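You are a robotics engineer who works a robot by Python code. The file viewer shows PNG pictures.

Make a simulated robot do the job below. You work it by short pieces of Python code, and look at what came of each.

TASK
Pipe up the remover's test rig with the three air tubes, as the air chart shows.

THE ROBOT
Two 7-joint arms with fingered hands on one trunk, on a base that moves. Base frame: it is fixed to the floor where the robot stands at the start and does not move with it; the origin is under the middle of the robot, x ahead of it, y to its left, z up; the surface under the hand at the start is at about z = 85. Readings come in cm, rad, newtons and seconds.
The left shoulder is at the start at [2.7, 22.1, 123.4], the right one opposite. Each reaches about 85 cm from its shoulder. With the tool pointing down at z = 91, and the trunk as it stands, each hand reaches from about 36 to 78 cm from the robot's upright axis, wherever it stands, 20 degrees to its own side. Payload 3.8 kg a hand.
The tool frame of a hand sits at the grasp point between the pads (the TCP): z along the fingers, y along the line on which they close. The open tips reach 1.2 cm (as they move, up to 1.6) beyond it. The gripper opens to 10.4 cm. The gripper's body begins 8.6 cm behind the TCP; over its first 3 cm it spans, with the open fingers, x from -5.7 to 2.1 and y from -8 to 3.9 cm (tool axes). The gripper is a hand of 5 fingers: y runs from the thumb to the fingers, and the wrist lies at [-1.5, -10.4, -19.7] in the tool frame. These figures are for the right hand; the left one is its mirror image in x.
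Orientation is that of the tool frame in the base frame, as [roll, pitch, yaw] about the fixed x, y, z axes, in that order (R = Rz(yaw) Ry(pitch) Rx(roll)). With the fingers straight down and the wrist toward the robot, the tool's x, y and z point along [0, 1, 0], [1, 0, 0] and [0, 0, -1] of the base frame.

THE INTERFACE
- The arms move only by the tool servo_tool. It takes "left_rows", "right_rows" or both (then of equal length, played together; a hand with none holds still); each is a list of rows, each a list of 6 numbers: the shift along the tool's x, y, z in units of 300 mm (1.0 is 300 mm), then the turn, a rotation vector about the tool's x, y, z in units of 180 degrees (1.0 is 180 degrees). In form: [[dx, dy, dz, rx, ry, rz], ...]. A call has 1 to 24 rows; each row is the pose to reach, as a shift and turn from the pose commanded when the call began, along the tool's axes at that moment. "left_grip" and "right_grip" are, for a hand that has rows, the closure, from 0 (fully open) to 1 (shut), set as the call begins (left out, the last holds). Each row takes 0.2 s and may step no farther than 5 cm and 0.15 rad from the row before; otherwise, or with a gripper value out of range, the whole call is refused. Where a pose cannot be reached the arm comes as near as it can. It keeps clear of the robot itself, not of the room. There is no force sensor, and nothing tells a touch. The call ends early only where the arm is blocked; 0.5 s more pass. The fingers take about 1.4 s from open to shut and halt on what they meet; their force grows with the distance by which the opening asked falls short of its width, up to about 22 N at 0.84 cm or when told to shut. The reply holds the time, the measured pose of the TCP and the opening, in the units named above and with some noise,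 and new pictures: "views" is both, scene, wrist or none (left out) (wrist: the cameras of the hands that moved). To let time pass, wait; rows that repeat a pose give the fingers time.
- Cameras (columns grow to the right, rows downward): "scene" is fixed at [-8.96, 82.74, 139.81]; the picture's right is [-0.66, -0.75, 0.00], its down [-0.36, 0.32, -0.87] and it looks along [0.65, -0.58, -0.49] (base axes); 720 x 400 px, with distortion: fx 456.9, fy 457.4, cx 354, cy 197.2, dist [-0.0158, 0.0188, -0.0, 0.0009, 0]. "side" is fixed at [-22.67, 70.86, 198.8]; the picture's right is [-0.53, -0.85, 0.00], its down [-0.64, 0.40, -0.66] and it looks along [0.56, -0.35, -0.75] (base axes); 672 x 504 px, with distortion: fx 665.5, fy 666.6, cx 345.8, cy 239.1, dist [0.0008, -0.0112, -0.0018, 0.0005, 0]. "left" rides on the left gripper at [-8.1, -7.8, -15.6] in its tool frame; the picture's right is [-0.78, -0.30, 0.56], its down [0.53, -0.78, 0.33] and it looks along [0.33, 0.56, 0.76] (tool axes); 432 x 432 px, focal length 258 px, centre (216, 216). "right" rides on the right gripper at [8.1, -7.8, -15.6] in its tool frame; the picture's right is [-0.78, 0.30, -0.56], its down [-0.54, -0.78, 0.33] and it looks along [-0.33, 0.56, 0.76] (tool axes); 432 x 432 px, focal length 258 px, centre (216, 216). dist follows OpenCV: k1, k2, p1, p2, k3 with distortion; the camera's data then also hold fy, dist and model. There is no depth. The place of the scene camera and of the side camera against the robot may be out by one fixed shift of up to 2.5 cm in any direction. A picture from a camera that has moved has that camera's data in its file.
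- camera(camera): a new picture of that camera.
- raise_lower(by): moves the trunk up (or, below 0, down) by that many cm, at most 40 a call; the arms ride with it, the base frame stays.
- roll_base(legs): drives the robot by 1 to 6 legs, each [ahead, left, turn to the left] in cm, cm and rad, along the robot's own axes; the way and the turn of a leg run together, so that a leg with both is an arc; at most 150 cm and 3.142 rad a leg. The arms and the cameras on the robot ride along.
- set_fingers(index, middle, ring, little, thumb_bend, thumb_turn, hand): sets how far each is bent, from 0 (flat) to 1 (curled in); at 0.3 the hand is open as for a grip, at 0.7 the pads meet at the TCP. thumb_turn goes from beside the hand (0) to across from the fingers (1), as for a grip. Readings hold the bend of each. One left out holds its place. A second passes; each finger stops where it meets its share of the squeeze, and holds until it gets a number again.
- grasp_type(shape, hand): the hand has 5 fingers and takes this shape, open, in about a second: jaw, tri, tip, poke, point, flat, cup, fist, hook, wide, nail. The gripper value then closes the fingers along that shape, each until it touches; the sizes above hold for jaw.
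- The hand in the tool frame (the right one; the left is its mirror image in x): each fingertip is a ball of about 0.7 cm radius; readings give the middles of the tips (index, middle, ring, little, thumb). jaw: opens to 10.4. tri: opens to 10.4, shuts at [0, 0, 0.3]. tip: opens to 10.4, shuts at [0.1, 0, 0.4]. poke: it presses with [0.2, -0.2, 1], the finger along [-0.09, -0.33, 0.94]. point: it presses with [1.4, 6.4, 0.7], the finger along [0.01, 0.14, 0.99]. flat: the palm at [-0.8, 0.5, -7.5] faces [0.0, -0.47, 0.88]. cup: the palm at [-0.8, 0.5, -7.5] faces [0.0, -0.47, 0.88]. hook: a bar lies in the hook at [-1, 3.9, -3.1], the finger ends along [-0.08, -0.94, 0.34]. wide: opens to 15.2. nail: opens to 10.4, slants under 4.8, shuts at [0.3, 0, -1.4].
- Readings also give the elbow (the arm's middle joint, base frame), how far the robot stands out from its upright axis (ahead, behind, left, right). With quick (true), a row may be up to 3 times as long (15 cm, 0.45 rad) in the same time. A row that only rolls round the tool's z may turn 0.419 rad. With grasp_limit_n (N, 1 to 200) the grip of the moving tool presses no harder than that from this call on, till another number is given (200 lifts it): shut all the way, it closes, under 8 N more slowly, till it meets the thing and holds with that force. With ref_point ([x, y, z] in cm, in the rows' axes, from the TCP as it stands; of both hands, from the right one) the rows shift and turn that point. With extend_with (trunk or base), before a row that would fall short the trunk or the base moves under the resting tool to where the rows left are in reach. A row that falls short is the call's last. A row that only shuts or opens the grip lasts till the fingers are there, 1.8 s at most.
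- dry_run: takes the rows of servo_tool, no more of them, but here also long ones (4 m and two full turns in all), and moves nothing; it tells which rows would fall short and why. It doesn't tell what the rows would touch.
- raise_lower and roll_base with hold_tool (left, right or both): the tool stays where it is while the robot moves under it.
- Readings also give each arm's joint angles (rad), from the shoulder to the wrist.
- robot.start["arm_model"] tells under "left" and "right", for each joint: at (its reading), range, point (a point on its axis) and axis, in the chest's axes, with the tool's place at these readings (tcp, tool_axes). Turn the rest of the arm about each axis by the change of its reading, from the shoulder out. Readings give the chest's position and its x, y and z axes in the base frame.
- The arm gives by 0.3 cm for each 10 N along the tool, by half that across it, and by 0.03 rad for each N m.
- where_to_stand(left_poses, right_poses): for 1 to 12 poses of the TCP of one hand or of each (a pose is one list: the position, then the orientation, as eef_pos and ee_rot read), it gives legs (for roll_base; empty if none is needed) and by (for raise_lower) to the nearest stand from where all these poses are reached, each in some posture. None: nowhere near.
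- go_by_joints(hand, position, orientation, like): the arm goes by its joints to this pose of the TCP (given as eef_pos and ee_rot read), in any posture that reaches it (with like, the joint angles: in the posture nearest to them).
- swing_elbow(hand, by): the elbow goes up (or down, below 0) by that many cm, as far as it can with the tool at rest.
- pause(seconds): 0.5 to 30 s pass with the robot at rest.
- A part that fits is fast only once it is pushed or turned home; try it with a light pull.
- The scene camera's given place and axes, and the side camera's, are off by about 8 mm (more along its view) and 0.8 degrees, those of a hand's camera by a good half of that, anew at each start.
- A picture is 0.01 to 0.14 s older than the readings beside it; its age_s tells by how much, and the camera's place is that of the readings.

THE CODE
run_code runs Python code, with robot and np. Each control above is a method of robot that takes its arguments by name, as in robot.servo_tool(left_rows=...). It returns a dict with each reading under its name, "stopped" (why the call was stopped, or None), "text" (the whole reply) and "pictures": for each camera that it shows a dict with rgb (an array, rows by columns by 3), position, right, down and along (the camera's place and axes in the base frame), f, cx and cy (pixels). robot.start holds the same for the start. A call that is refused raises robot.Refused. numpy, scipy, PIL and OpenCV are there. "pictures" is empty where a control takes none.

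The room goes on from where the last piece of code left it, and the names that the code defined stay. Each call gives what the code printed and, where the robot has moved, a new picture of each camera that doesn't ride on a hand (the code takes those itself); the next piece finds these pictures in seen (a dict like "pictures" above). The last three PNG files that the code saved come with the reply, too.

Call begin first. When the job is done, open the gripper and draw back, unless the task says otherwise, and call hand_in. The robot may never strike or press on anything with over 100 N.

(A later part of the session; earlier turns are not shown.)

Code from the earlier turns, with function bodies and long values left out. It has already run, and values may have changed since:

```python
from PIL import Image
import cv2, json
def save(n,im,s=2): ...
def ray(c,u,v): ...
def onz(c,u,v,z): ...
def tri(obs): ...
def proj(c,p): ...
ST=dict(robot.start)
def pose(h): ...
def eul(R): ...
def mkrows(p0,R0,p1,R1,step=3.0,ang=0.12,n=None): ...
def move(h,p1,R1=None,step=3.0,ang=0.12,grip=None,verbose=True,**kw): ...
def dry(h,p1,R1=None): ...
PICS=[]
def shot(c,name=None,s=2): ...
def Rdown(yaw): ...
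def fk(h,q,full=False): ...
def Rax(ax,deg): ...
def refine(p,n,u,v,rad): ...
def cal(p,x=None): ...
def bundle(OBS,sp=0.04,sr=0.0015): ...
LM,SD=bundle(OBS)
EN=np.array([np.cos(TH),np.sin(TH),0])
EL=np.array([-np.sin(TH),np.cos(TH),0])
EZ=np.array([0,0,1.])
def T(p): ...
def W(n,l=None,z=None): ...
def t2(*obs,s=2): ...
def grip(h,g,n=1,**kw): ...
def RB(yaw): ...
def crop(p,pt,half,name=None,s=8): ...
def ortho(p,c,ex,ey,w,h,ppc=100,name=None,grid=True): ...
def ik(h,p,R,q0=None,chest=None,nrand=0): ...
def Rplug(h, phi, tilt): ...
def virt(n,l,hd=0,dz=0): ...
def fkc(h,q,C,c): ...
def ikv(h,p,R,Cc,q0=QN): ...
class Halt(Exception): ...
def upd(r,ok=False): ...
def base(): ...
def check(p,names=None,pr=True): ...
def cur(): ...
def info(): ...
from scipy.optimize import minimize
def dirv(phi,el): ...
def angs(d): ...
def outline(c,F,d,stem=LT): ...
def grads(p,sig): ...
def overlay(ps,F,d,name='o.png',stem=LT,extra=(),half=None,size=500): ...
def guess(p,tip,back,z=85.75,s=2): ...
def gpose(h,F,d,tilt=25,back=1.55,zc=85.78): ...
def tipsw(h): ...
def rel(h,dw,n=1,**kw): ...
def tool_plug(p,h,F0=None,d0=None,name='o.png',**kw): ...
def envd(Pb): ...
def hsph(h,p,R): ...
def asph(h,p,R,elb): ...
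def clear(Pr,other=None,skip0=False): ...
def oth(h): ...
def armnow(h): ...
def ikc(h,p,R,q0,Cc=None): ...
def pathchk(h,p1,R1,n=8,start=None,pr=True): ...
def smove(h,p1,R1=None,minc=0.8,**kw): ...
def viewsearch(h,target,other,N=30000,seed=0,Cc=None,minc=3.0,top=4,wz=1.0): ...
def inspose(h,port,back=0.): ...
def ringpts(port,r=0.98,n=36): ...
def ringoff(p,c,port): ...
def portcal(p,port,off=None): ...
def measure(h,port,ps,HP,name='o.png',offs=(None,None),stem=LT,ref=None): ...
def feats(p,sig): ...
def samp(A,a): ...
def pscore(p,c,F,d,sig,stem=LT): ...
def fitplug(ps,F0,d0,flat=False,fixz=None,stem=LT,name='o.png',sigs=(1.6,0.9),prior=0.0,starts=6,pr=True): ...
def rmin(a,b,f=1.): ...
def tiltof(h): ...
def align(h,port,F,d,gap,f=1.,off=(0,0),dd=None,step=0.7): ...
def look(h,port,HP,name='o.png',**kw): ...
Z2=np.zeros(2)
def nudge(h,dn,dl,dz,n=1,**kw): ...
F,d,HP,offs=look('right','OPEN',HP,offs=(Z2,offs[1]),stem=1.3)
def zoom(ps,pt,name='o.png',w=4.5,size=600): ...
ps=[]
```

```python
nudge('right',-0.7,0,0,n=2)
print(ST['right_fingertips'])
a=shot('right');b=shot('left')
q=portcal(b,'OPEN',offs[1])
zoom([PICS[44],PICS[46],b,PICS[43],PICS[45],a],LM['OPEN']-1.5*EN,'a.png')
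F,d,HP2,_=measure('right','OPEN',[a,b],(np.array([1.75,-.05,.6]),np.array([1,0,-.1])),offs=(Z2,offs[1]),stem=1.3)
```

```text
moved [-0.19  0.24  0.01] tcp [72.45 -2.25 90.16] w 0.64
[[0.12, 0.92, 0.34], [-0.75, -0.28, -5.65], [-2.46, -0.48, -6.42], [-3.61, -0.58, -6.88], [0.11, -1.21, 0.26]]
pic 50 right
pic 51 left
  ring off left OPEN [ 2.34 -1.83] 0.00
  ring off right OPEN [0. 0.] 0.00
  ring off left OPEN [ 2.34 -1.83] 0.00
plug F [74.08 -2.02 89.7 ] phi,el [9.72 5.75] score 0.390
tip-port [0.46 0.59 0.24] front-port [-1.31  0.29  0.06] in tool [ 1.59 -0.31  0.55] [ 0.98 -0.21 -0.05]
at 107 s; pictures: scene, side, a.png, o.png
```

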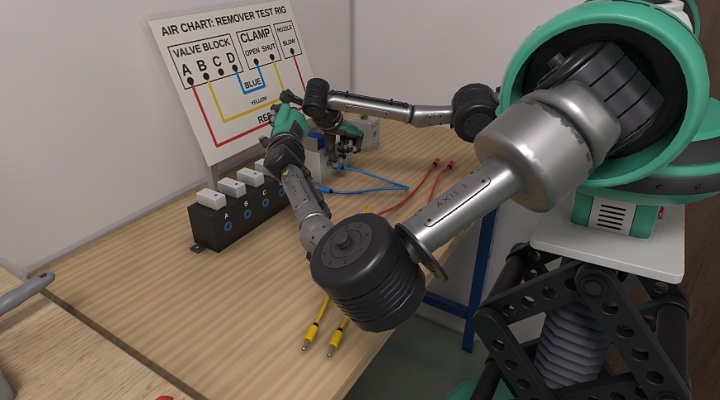

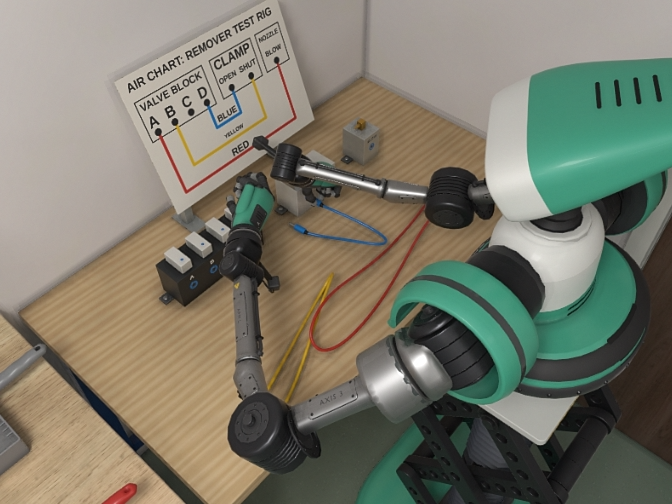

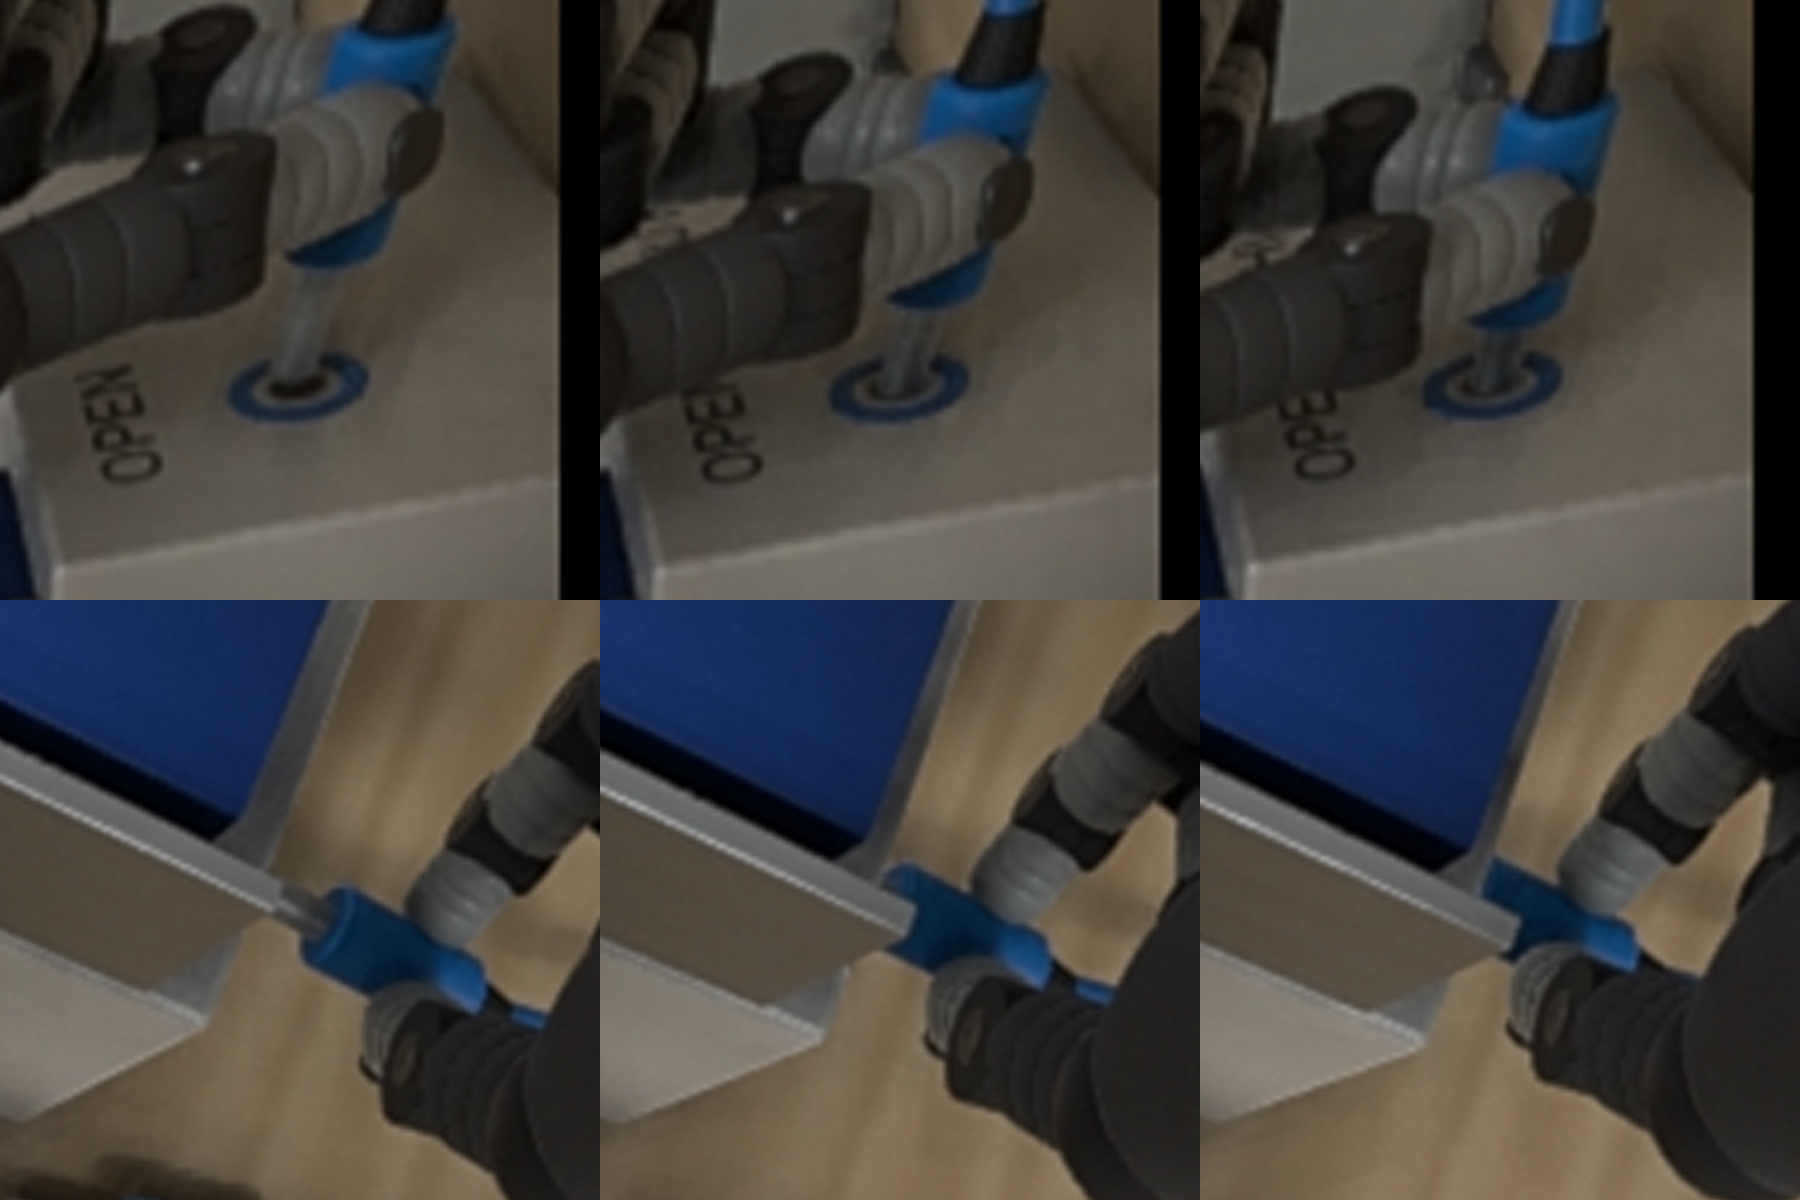

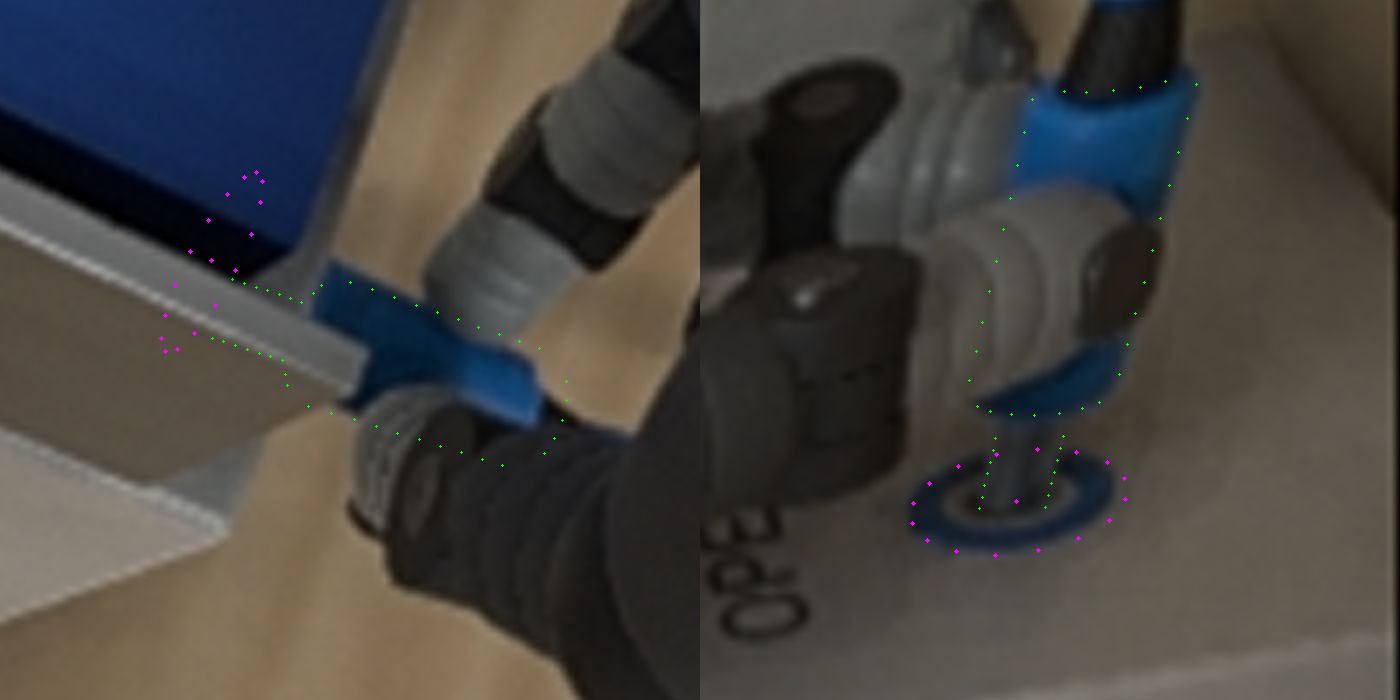

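```python
def fit_in(qs,port,s0=1.2,phi0=0,el0=3,name='o.png',wphi=.002):
    cs=[cal(p) for p in qs];best=None
    def un(x):
        d=dirv(x[1]*20,x[2]*20);return LM[port]+x[3]*EZ+x[4]*EL-x[0]*d,d
    for s_ in(s0-.3,s0,s0+.3):
      for e_ in(el0-4,el0+4):
        x=np.array([s_,phi0/20,e_/20,0,0])
        for sig in(1.4,.8):
            f=lambda x:-sum(pscore(p,c,*un(x),sig,max(0,min(x[0]-.15,1.7))) for p,c in zip(qs,cs))+wphi*(x[1]*20-phi0)**2/4+(x[3]**2+x[4]**2)*3
            r=minimize(f,x,method='Nelder-Mead',options=dict(initial_simplex=np.vstack([x,x+.1*np.eye(5)]),xatol=5e-3,fatol=2e-4,maxfev=250));x=r.x
        if best is None or r.fun<best.fun:best=r
    x=best.x;F,d=un(x);print('gap %.2f phi %.1f el %.1f dz %.2f dl %.2f score %.2f'%(x[0],x[1]*20,x[2]*20,x[3],x[4],-best.fun))
    im=overlay(qs,F,d,name,max(0,x[0]-.15),extra=list(ringpts(port,n=16)),size=600);return x[0],x[1]*20,x[2]*20,im
def withoff(p,o):
    q=dict(p);q['cx']=p['cx']+o[0];q['cy']=p['cy']+o[1];return q
ims=[]
for i in(46,48,51):ims.append(fit_in([withoff(PICS[i],offs[1])],'OPEN',name=None)[3])
nudge('right',0,0,0.2)
ims.append(fit_in([withoff(shot('left'),offs[1])],'OPEN',name=None)[3])
Image.fromarray(np.vstack([np.hstack(ims[:2]),np.hstack(ims[2:])])).save('o.png')
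```

```text
gap 1.51 phi 4.7 el 7.9 dz -0.01 dl 0.02 score 0.33
gap 1.30 phi 0.3 el 1.2 dz 0.03 dl 0.00 score 0.38
gap 1.46 phi 0.0 el 1.8 dz 0.01 dl -0.00 score 0.36
moved [-0.12 -0.1   0.35] tcp [72.33 -2.35 90.51] w 0.71
pic 52 left
gap 1.51 phi -1.1 el 3.6 dz -0.01 dl -0.00 score 0.44
at 108 s; pictures: scene, side, o.png
```

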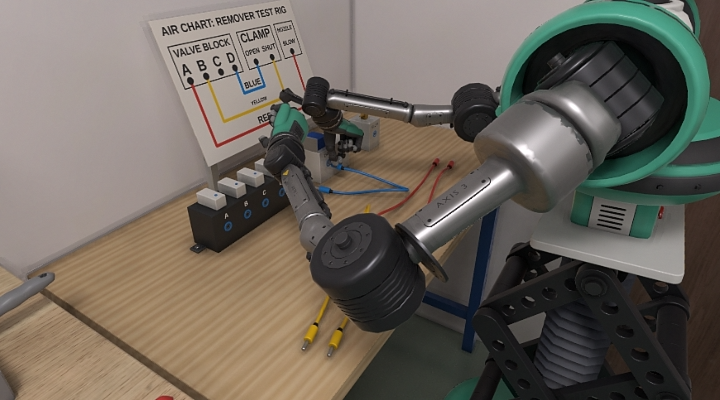

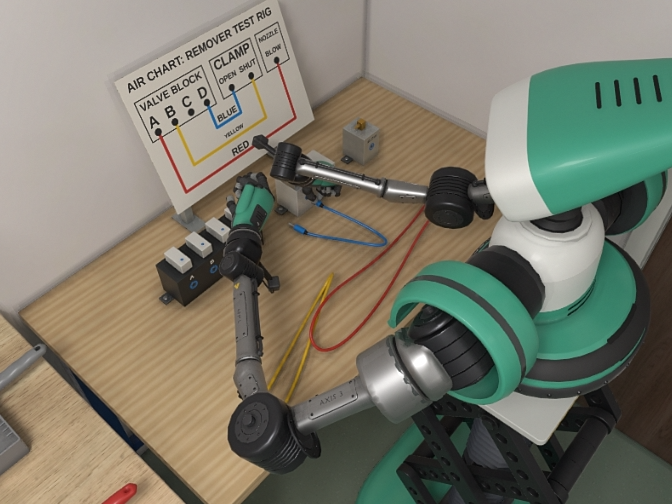

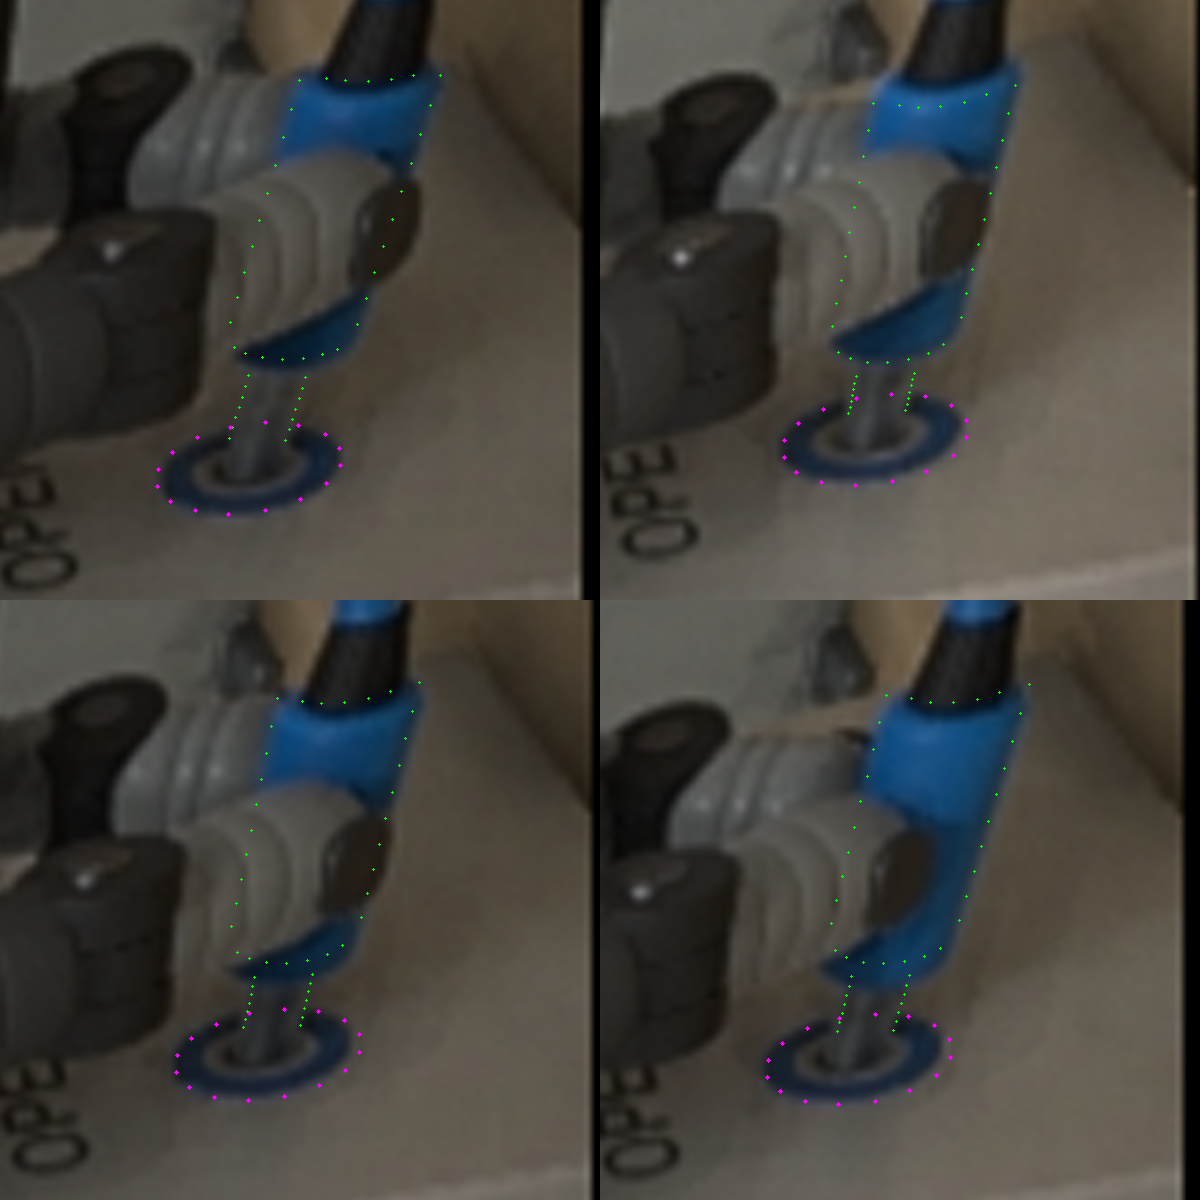

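```python
save('a.png',PICS[48]['rgb']);save('b.png',PICS[49]['rgb'])
print(ST['text'])
for i in(44,46,47,48,51,52):print(i,T(PICS[i]['tp']),T(PICS[i]['poses']['right'][0]),np.degrees(eul(PICS[i]['poses']['right'][1])))
print(clear(armnow('right'),armnow('left'),True))
```

```text
taken
44 [ 76.5   15.87 103.5 ] [71.48 -2.21 89.95] [179.22  -3.21  13.64]
46 [ 76.51  15.86 103.51] [72.27 -2.36 89.98] [179.34  -3.21  13.64]
47 [ 76.44  15.86 103.54] [72.39 -2.33 90.16] [179.22  -3.15  13.64]
48 [ 76.41  15.86 103.71] [72.64 -2.49 90.15] [179.28  -3.04  13.46]
51 [ 76.67  15.98 103.66] [72.45 -2.25 90.16] [179.45  -3.27  13.75]
52 [ 76.62  15.96 103.68] [72.33 -2.35 90.51] [179.39  -3.27  13.64]
(np.float64(-0.06795335412805414), 'other(np.int64(4), np.int64(1))')
at 108 s; pictures: a.png, b.png
```

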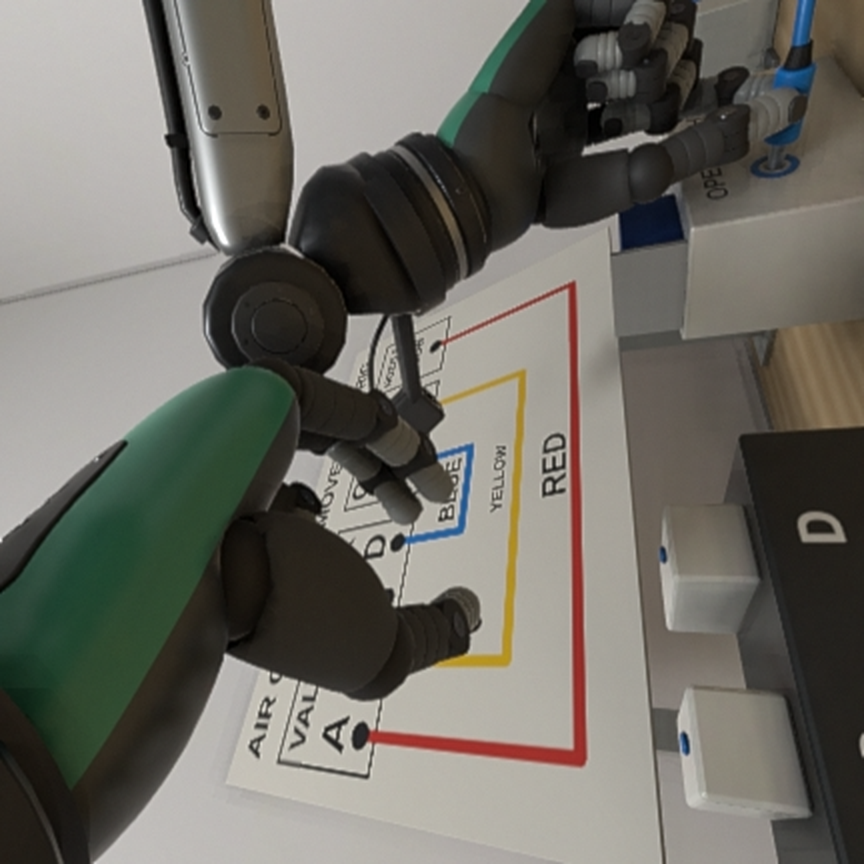

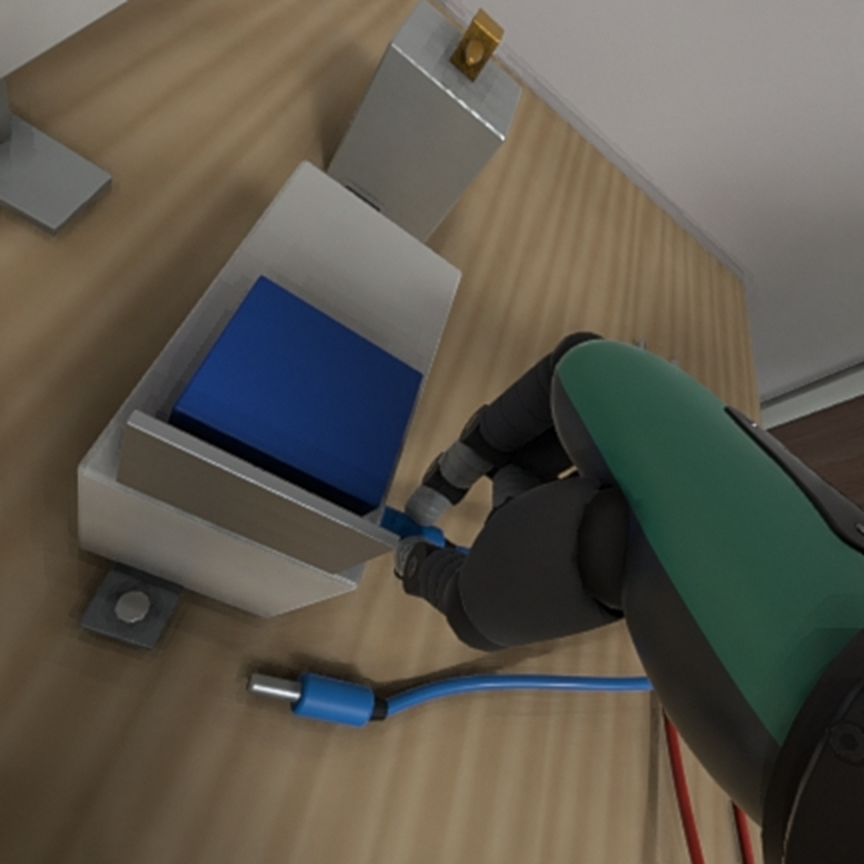

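```python
a0=T(pose('right')[0])
nudge('left',0,5,0,n=3);print('right moved',T(pose('right')[0])-a0)
b0=shot('left')
grip('right',0.8)
b=shot('left');a=shot('right')
zoom([b0,b,a],LM['OPEN']-1.5*EN,'a.png')
q=portcal(b,'OPEN');fit_in([q],'OPEN');
```

```text
moved [-0.14  4.78 -0.13] tcp [ 76.48  20.74 103.55] w 3.17
right moved [-0.03 -0.03  0.04]
pic 53 left
right w 2.02 bend [0.61, 0.93, 0.95, 0.96, 0.62, 1.0]
pic 54 left
pic 55 right
  ring off left OPEN [ 1.69 -1.81] 0.09
gap 1.31 phi 1.8 el 5.5 dz -0.06 dl 0.00 score 0.40
at 111 s; pictures: scene, side, a.png, o.png
```

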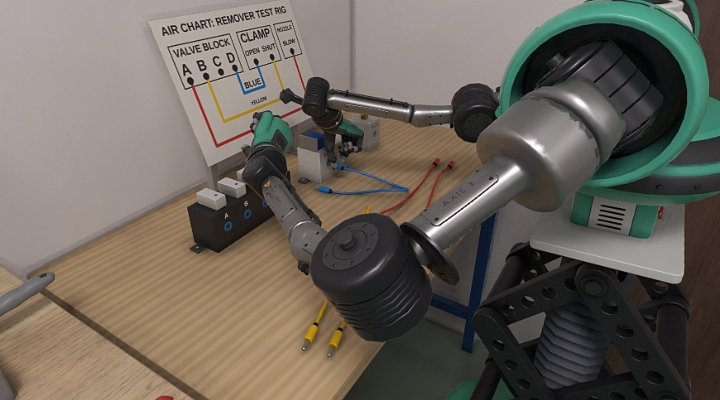

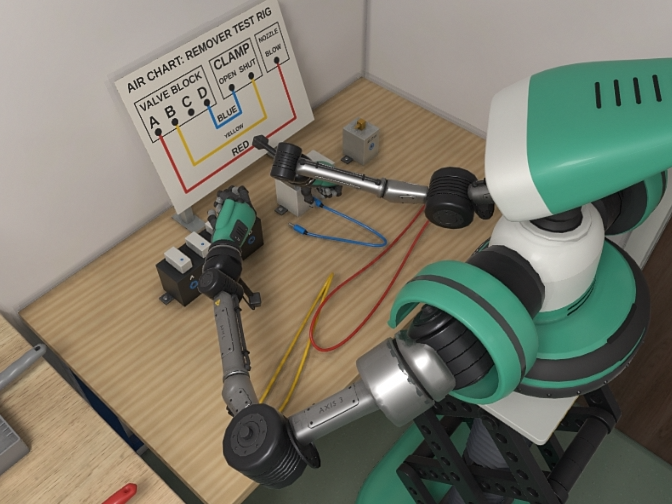

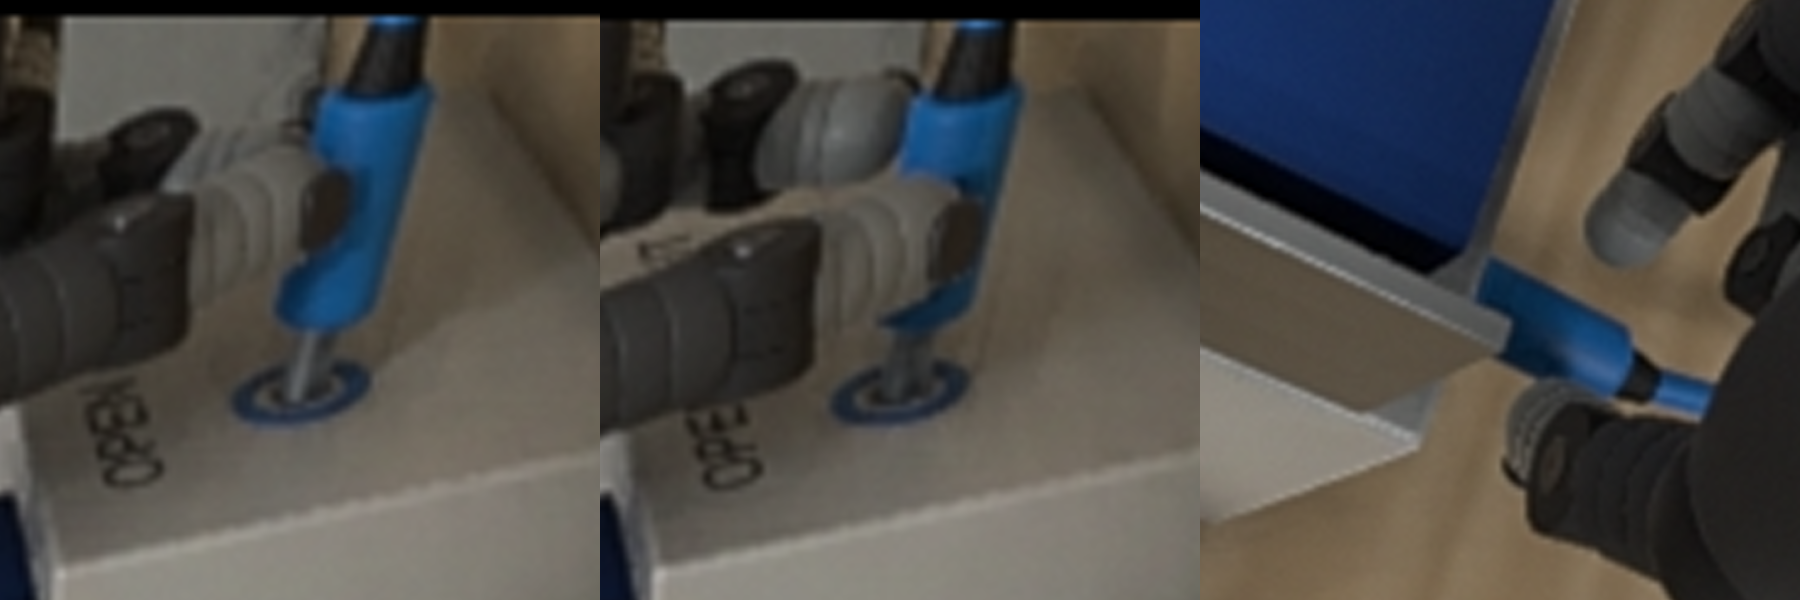

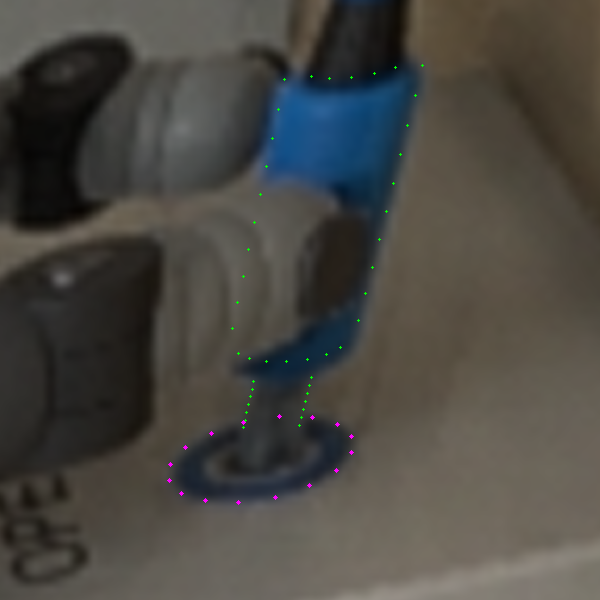

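```python
nudge('right',-0.5,0,2.5,n=3)
R25=Rplug('right',0,25)
move('right',LM['OPEN']+W(-4.5,0,3.0),R25,step=1,ang=.08)
a=shot('right');b=shot('left')
qa,qb=portcal(a,'OPEN'),portcal(b,'OPEN')
g,ph,el,_=fit_in([qa,qb],'OPEN',wphi=0)
```

```text
moved [-0.43 -0.05  2.48] tcp [71.96 -2.5  92.92] w 2.03
right at [68.58 17.95 92.66] err [-0.06  0.08  0.02] rot err 0.007 w 2.03 q [ 0.64 -0.08 -0.62  1.44 -0.54 -1.97  2.08]
pic 56 right
pic 57 left
  ring off right OPEN [-0.83  1.47] 0.09
  ring off left OPEN [ 1.77 -1.73] 0.19
gap 1.07 phi 1.2 el 5.6 dz -0.02 dl -0.02 score 1.22
at 114 s; pictures: scene, side, o.png
```

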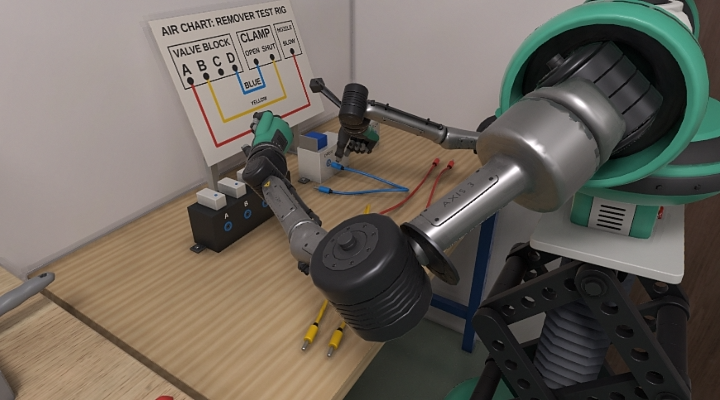

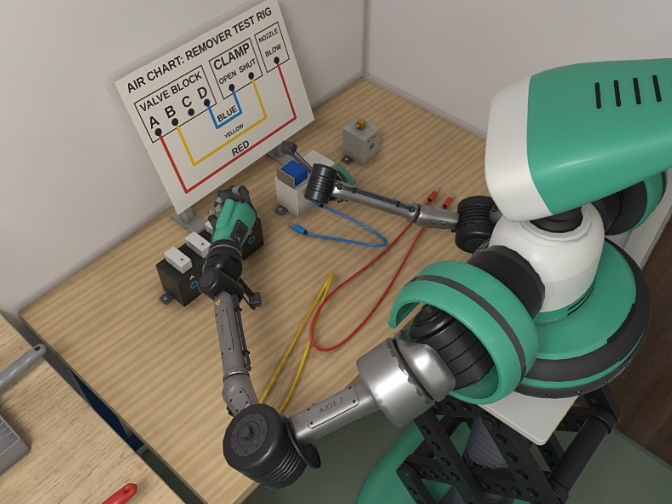

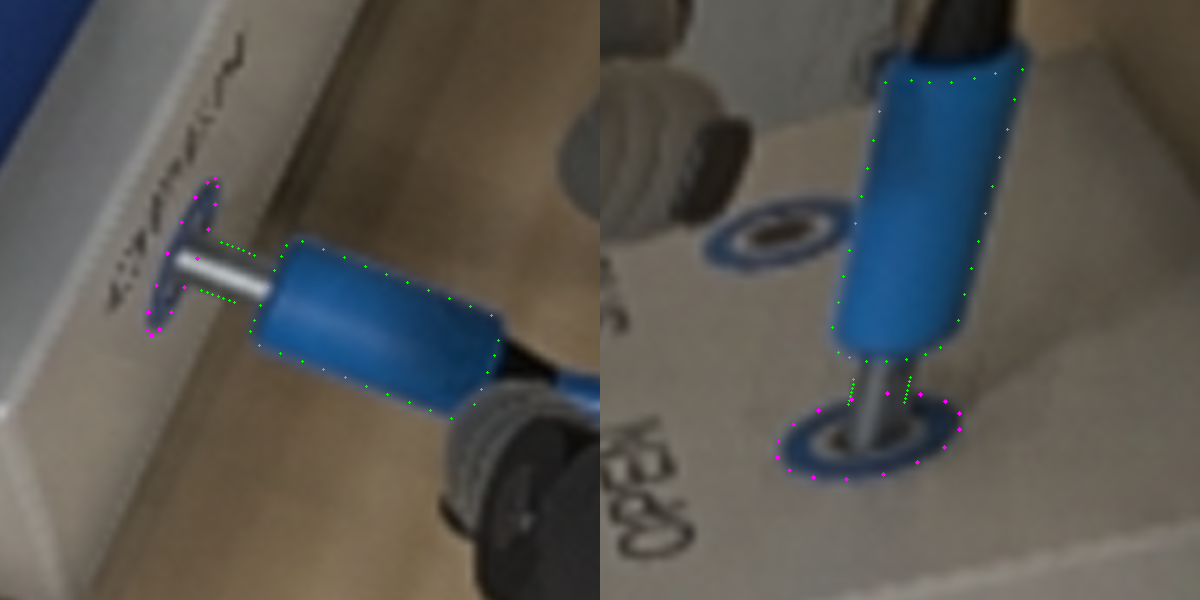

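```python
PIN=np.array([0.05,-0.12,0.33])
def pinch_to(h,G,R,**kw):
    pin=PIN*([-1,1,1] if h=='left' else 1);return move(h,G-R@pin,R,**kw)
G=LM['OPEN']-(1.15+1.8)*dirv(1,5.6)+[0,0,-.1]
pinch_to('right',G+[0,0,1.5],R25,step=1);pinch_to('right',G,R25,step=.6)
def showtips(qs,h,pt,name='o.png',w=3.5,size=700,extra=()):
    ims=[]
    for p in qs:
        c=cal(p);u,v=proj(c,pt);k=c['f']/((pt-c['position'])@c['along']);s=size/(2*w*k);M=np.array([[s,0,size/2-s*u],[0,s,size/2-s*v]])
        im=cv2.warpAffine(p['rgb'],M,(size,size),flags=cv2.INTER_CUBIC);tp,tR=p['poses'][h]
        for j in(0,4):
            t=tp+tR@p['tips'][h][j];v_=(t-c['position']);v_/=np.linalg.norm(v_);e1=np.cross(v_,EZ);e1/=np.linalg.norm(e1);e2=np.cross(v_,e1)
            for a in np.arange(0,6.28,.3):cv2.circle(im,tuple(int(round(x)) for x in M@np.r_[proj(c,t+.7*(np.cos(a)*e1+np.sin(a)*e2)),1]),1,(255,255,0),-1)
        for e in extra:cv2.circle(im,tuple(int(round(x)) for x in M@np.r_[proj(c,e),1]),2,(255,0,255),-1)
        ims.append(im)
    Image.fromarray(np.hstack(ims)).save(name)
a=shot('right');b=shot('left');qa,qb=portcal(a,'OPEN'),portcal(b,'OPEN')
print(tipsw('right')-T(LM['OPEN']))
showtips([qa,qb],'right',G+EN,extra=list(ringpts('OPEN',n=16))+[LM['OPEN']-t*EN for t in range(6)])
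```

```text
right at [70.01 18.1  91.  ] err [-0.   -0.   -0.03] rot err 0.003 w 2.03 q [ 0.69 -0.04 -0.67  1.36 -0.44 -1.92  2.15]
right at [70.09 18.08 89.46] err [ 0.08 -0.02 -0.07] rot err 0.003 w 2.03 q [ 0.67 -0.04 -0.67  1.33 -0.45 -1.88  2.18]
pic 58 right
pic 59 left
  ring off right OPEN [-0.08  2.25] 0.08
  ring off left OPEN [ 1.71 -1.71] 0.17
[[-2.88 -1.95 -0.5 ]
 [-2.9   1.54 -0.48]]
at 116 s; pictures: scene, side, o.png
```

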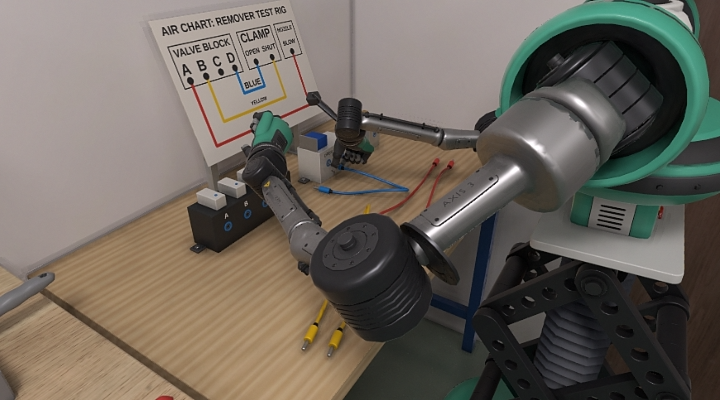

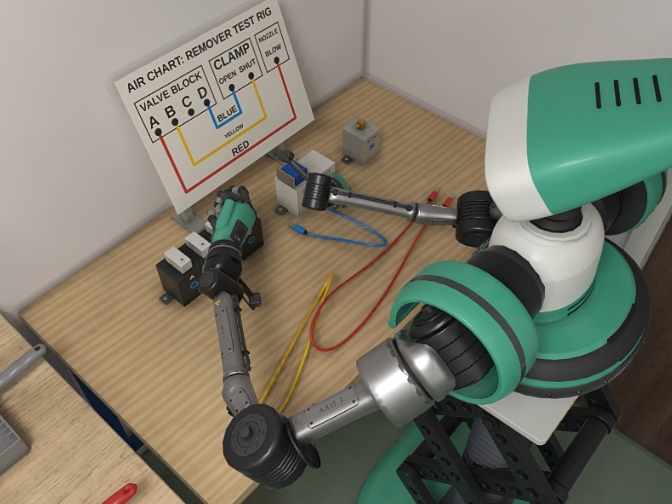

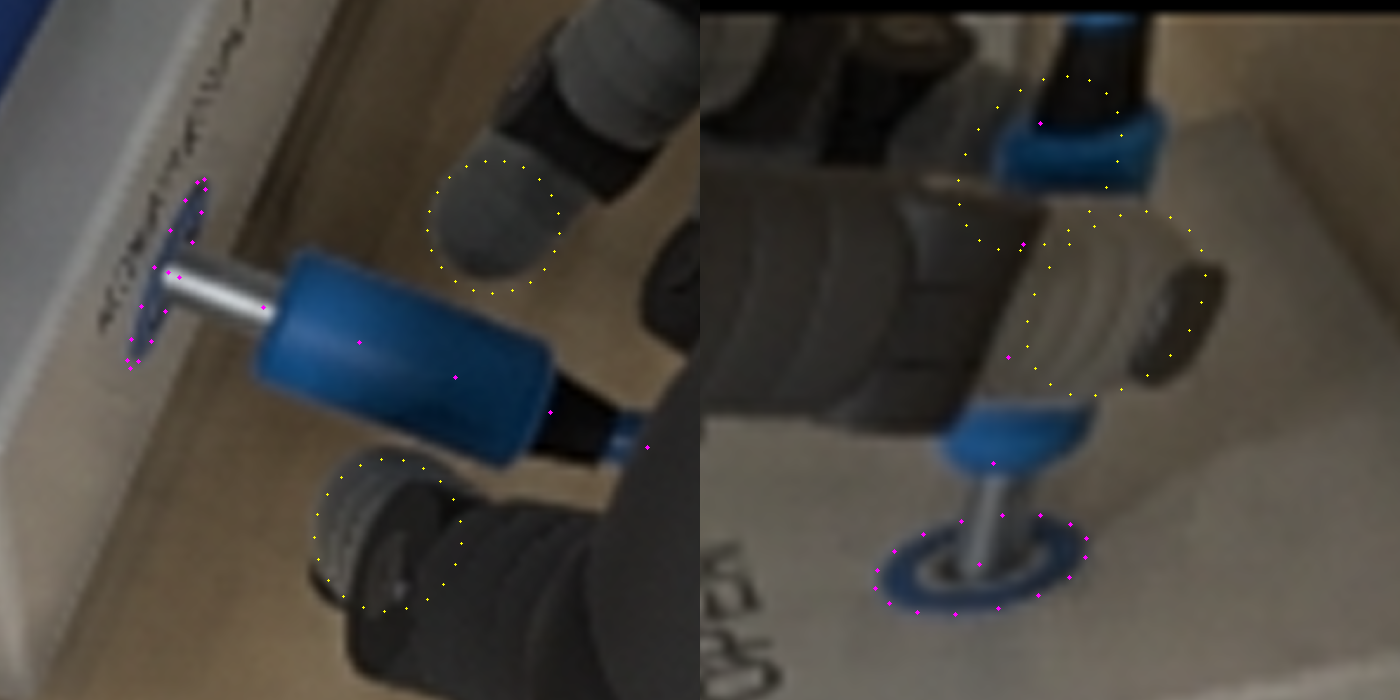

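```python
def track(h,port,s0,phi0=0,el0=2,name=None):
    a=shot(h);b=shot(oth(h));qa,qb=portcal(a,port),portcal(b,port)
    r=fit_in([qa,qb],port,s0,phi0,el0,name=name,wphi=0);return r
def stack(ims,name='o.png'):Image.fromarray(np.vstack(ims)).save(name)
grip('right',1.0,n=1);print(tipsw('right')-T(LM['OPEN']))
nudge('right',0,0,0.3)
r1=track('right','OPEN',1.15)
nudge('right',0.5,0,0.0,n=3)
r2=track('right','OPEN',r1[0]-.3)
stack([r1[3],r2[3]])
```

```text
right w 0.86 bend [0.68, 0.97, 0.99, 1.0, 0.65, 1.0]
[[-2.67 -1.11 -0.49]
 [-2.94  1.1  -0.39]]
moved [-0.06  0.03  0.33] tcp [72.31 -2.48 89.74] w 0.83
pic 60 right
pic 61 left
  ring off right OPEN [-0.21  1.28] 0.07
  ring off left OPEN [ 1.68 -1.72] 0.18
gap 1.13 phi 4.3 el -1.1 dz 0.01 dl -0.01 score 0.90
moved [ 0.19 -0.08  0.04] tcp [72.5  -2.56 89.78] w 0.82
pic 62 right
pic 63 left
  ring off right OPEN [0.63 0.77] 0.06
  ring off left OPEN [ 1.86 -1.73] 0.18
gap 0.94 phi 5.5 el 0.0 dz 0.05 dl -0.02 score 0.89
at 120 s; pictures: scene, side, o.png
```

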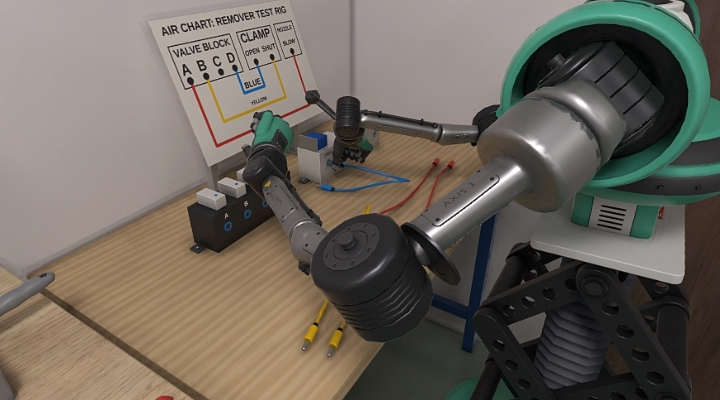

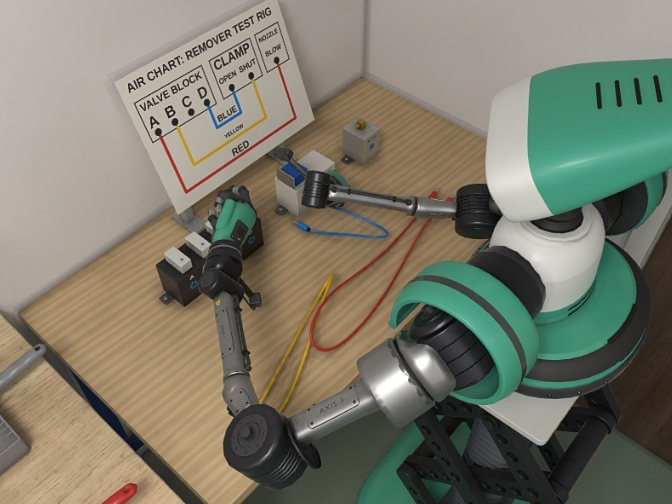

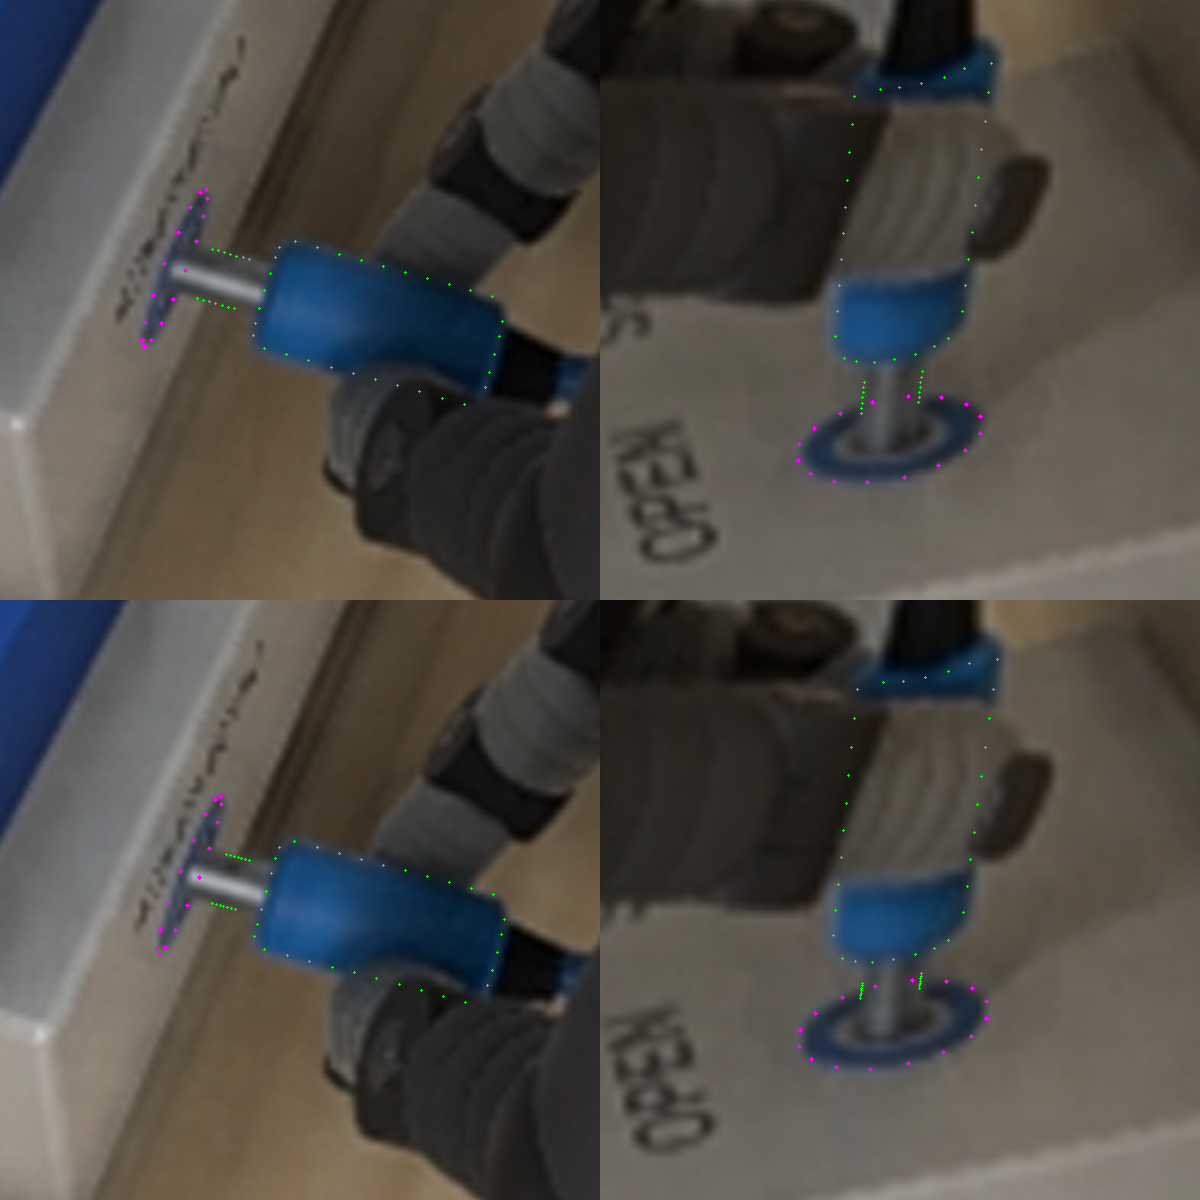

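```python
nudge('right',-0.1,0.3,0.0,n=2)
r1=track('right','OPEN',.9)
nudge('right',0.4,0,0.0,n=3)
r2=track('right','OPEN',r1[0]-.3)
stack([r1[3],r2[3]])
```

```text
moved [0.09 0.26 0.05] tcp [72.58 -2.3  89.83] w 0.83
pic 64 right
pic 65 left
  ring off right OPEN [-0.98  0.56] 0.06
  ring off left OPEN [ 1.78 -1.63] 0.14
gap 0.84 phi 1.5 el -0.0 dz 0.11 dl -0.02 score 0.79
moved [ 0.26 -0.08 -0.17] tcp [72.84 -2.38 89.66] w 0.82
pic 66 right
pic 67 left
  ring off right OPEN [-0.99  0.31] 0.06
  ring off left OPEN [ 1.81 -2.03] 0.17
gap 0.67 phi 5.5 el 1.5 dz 0.05 dl 0.02 score 0.76
at 122 s; pictures: scene, side, o.png
```

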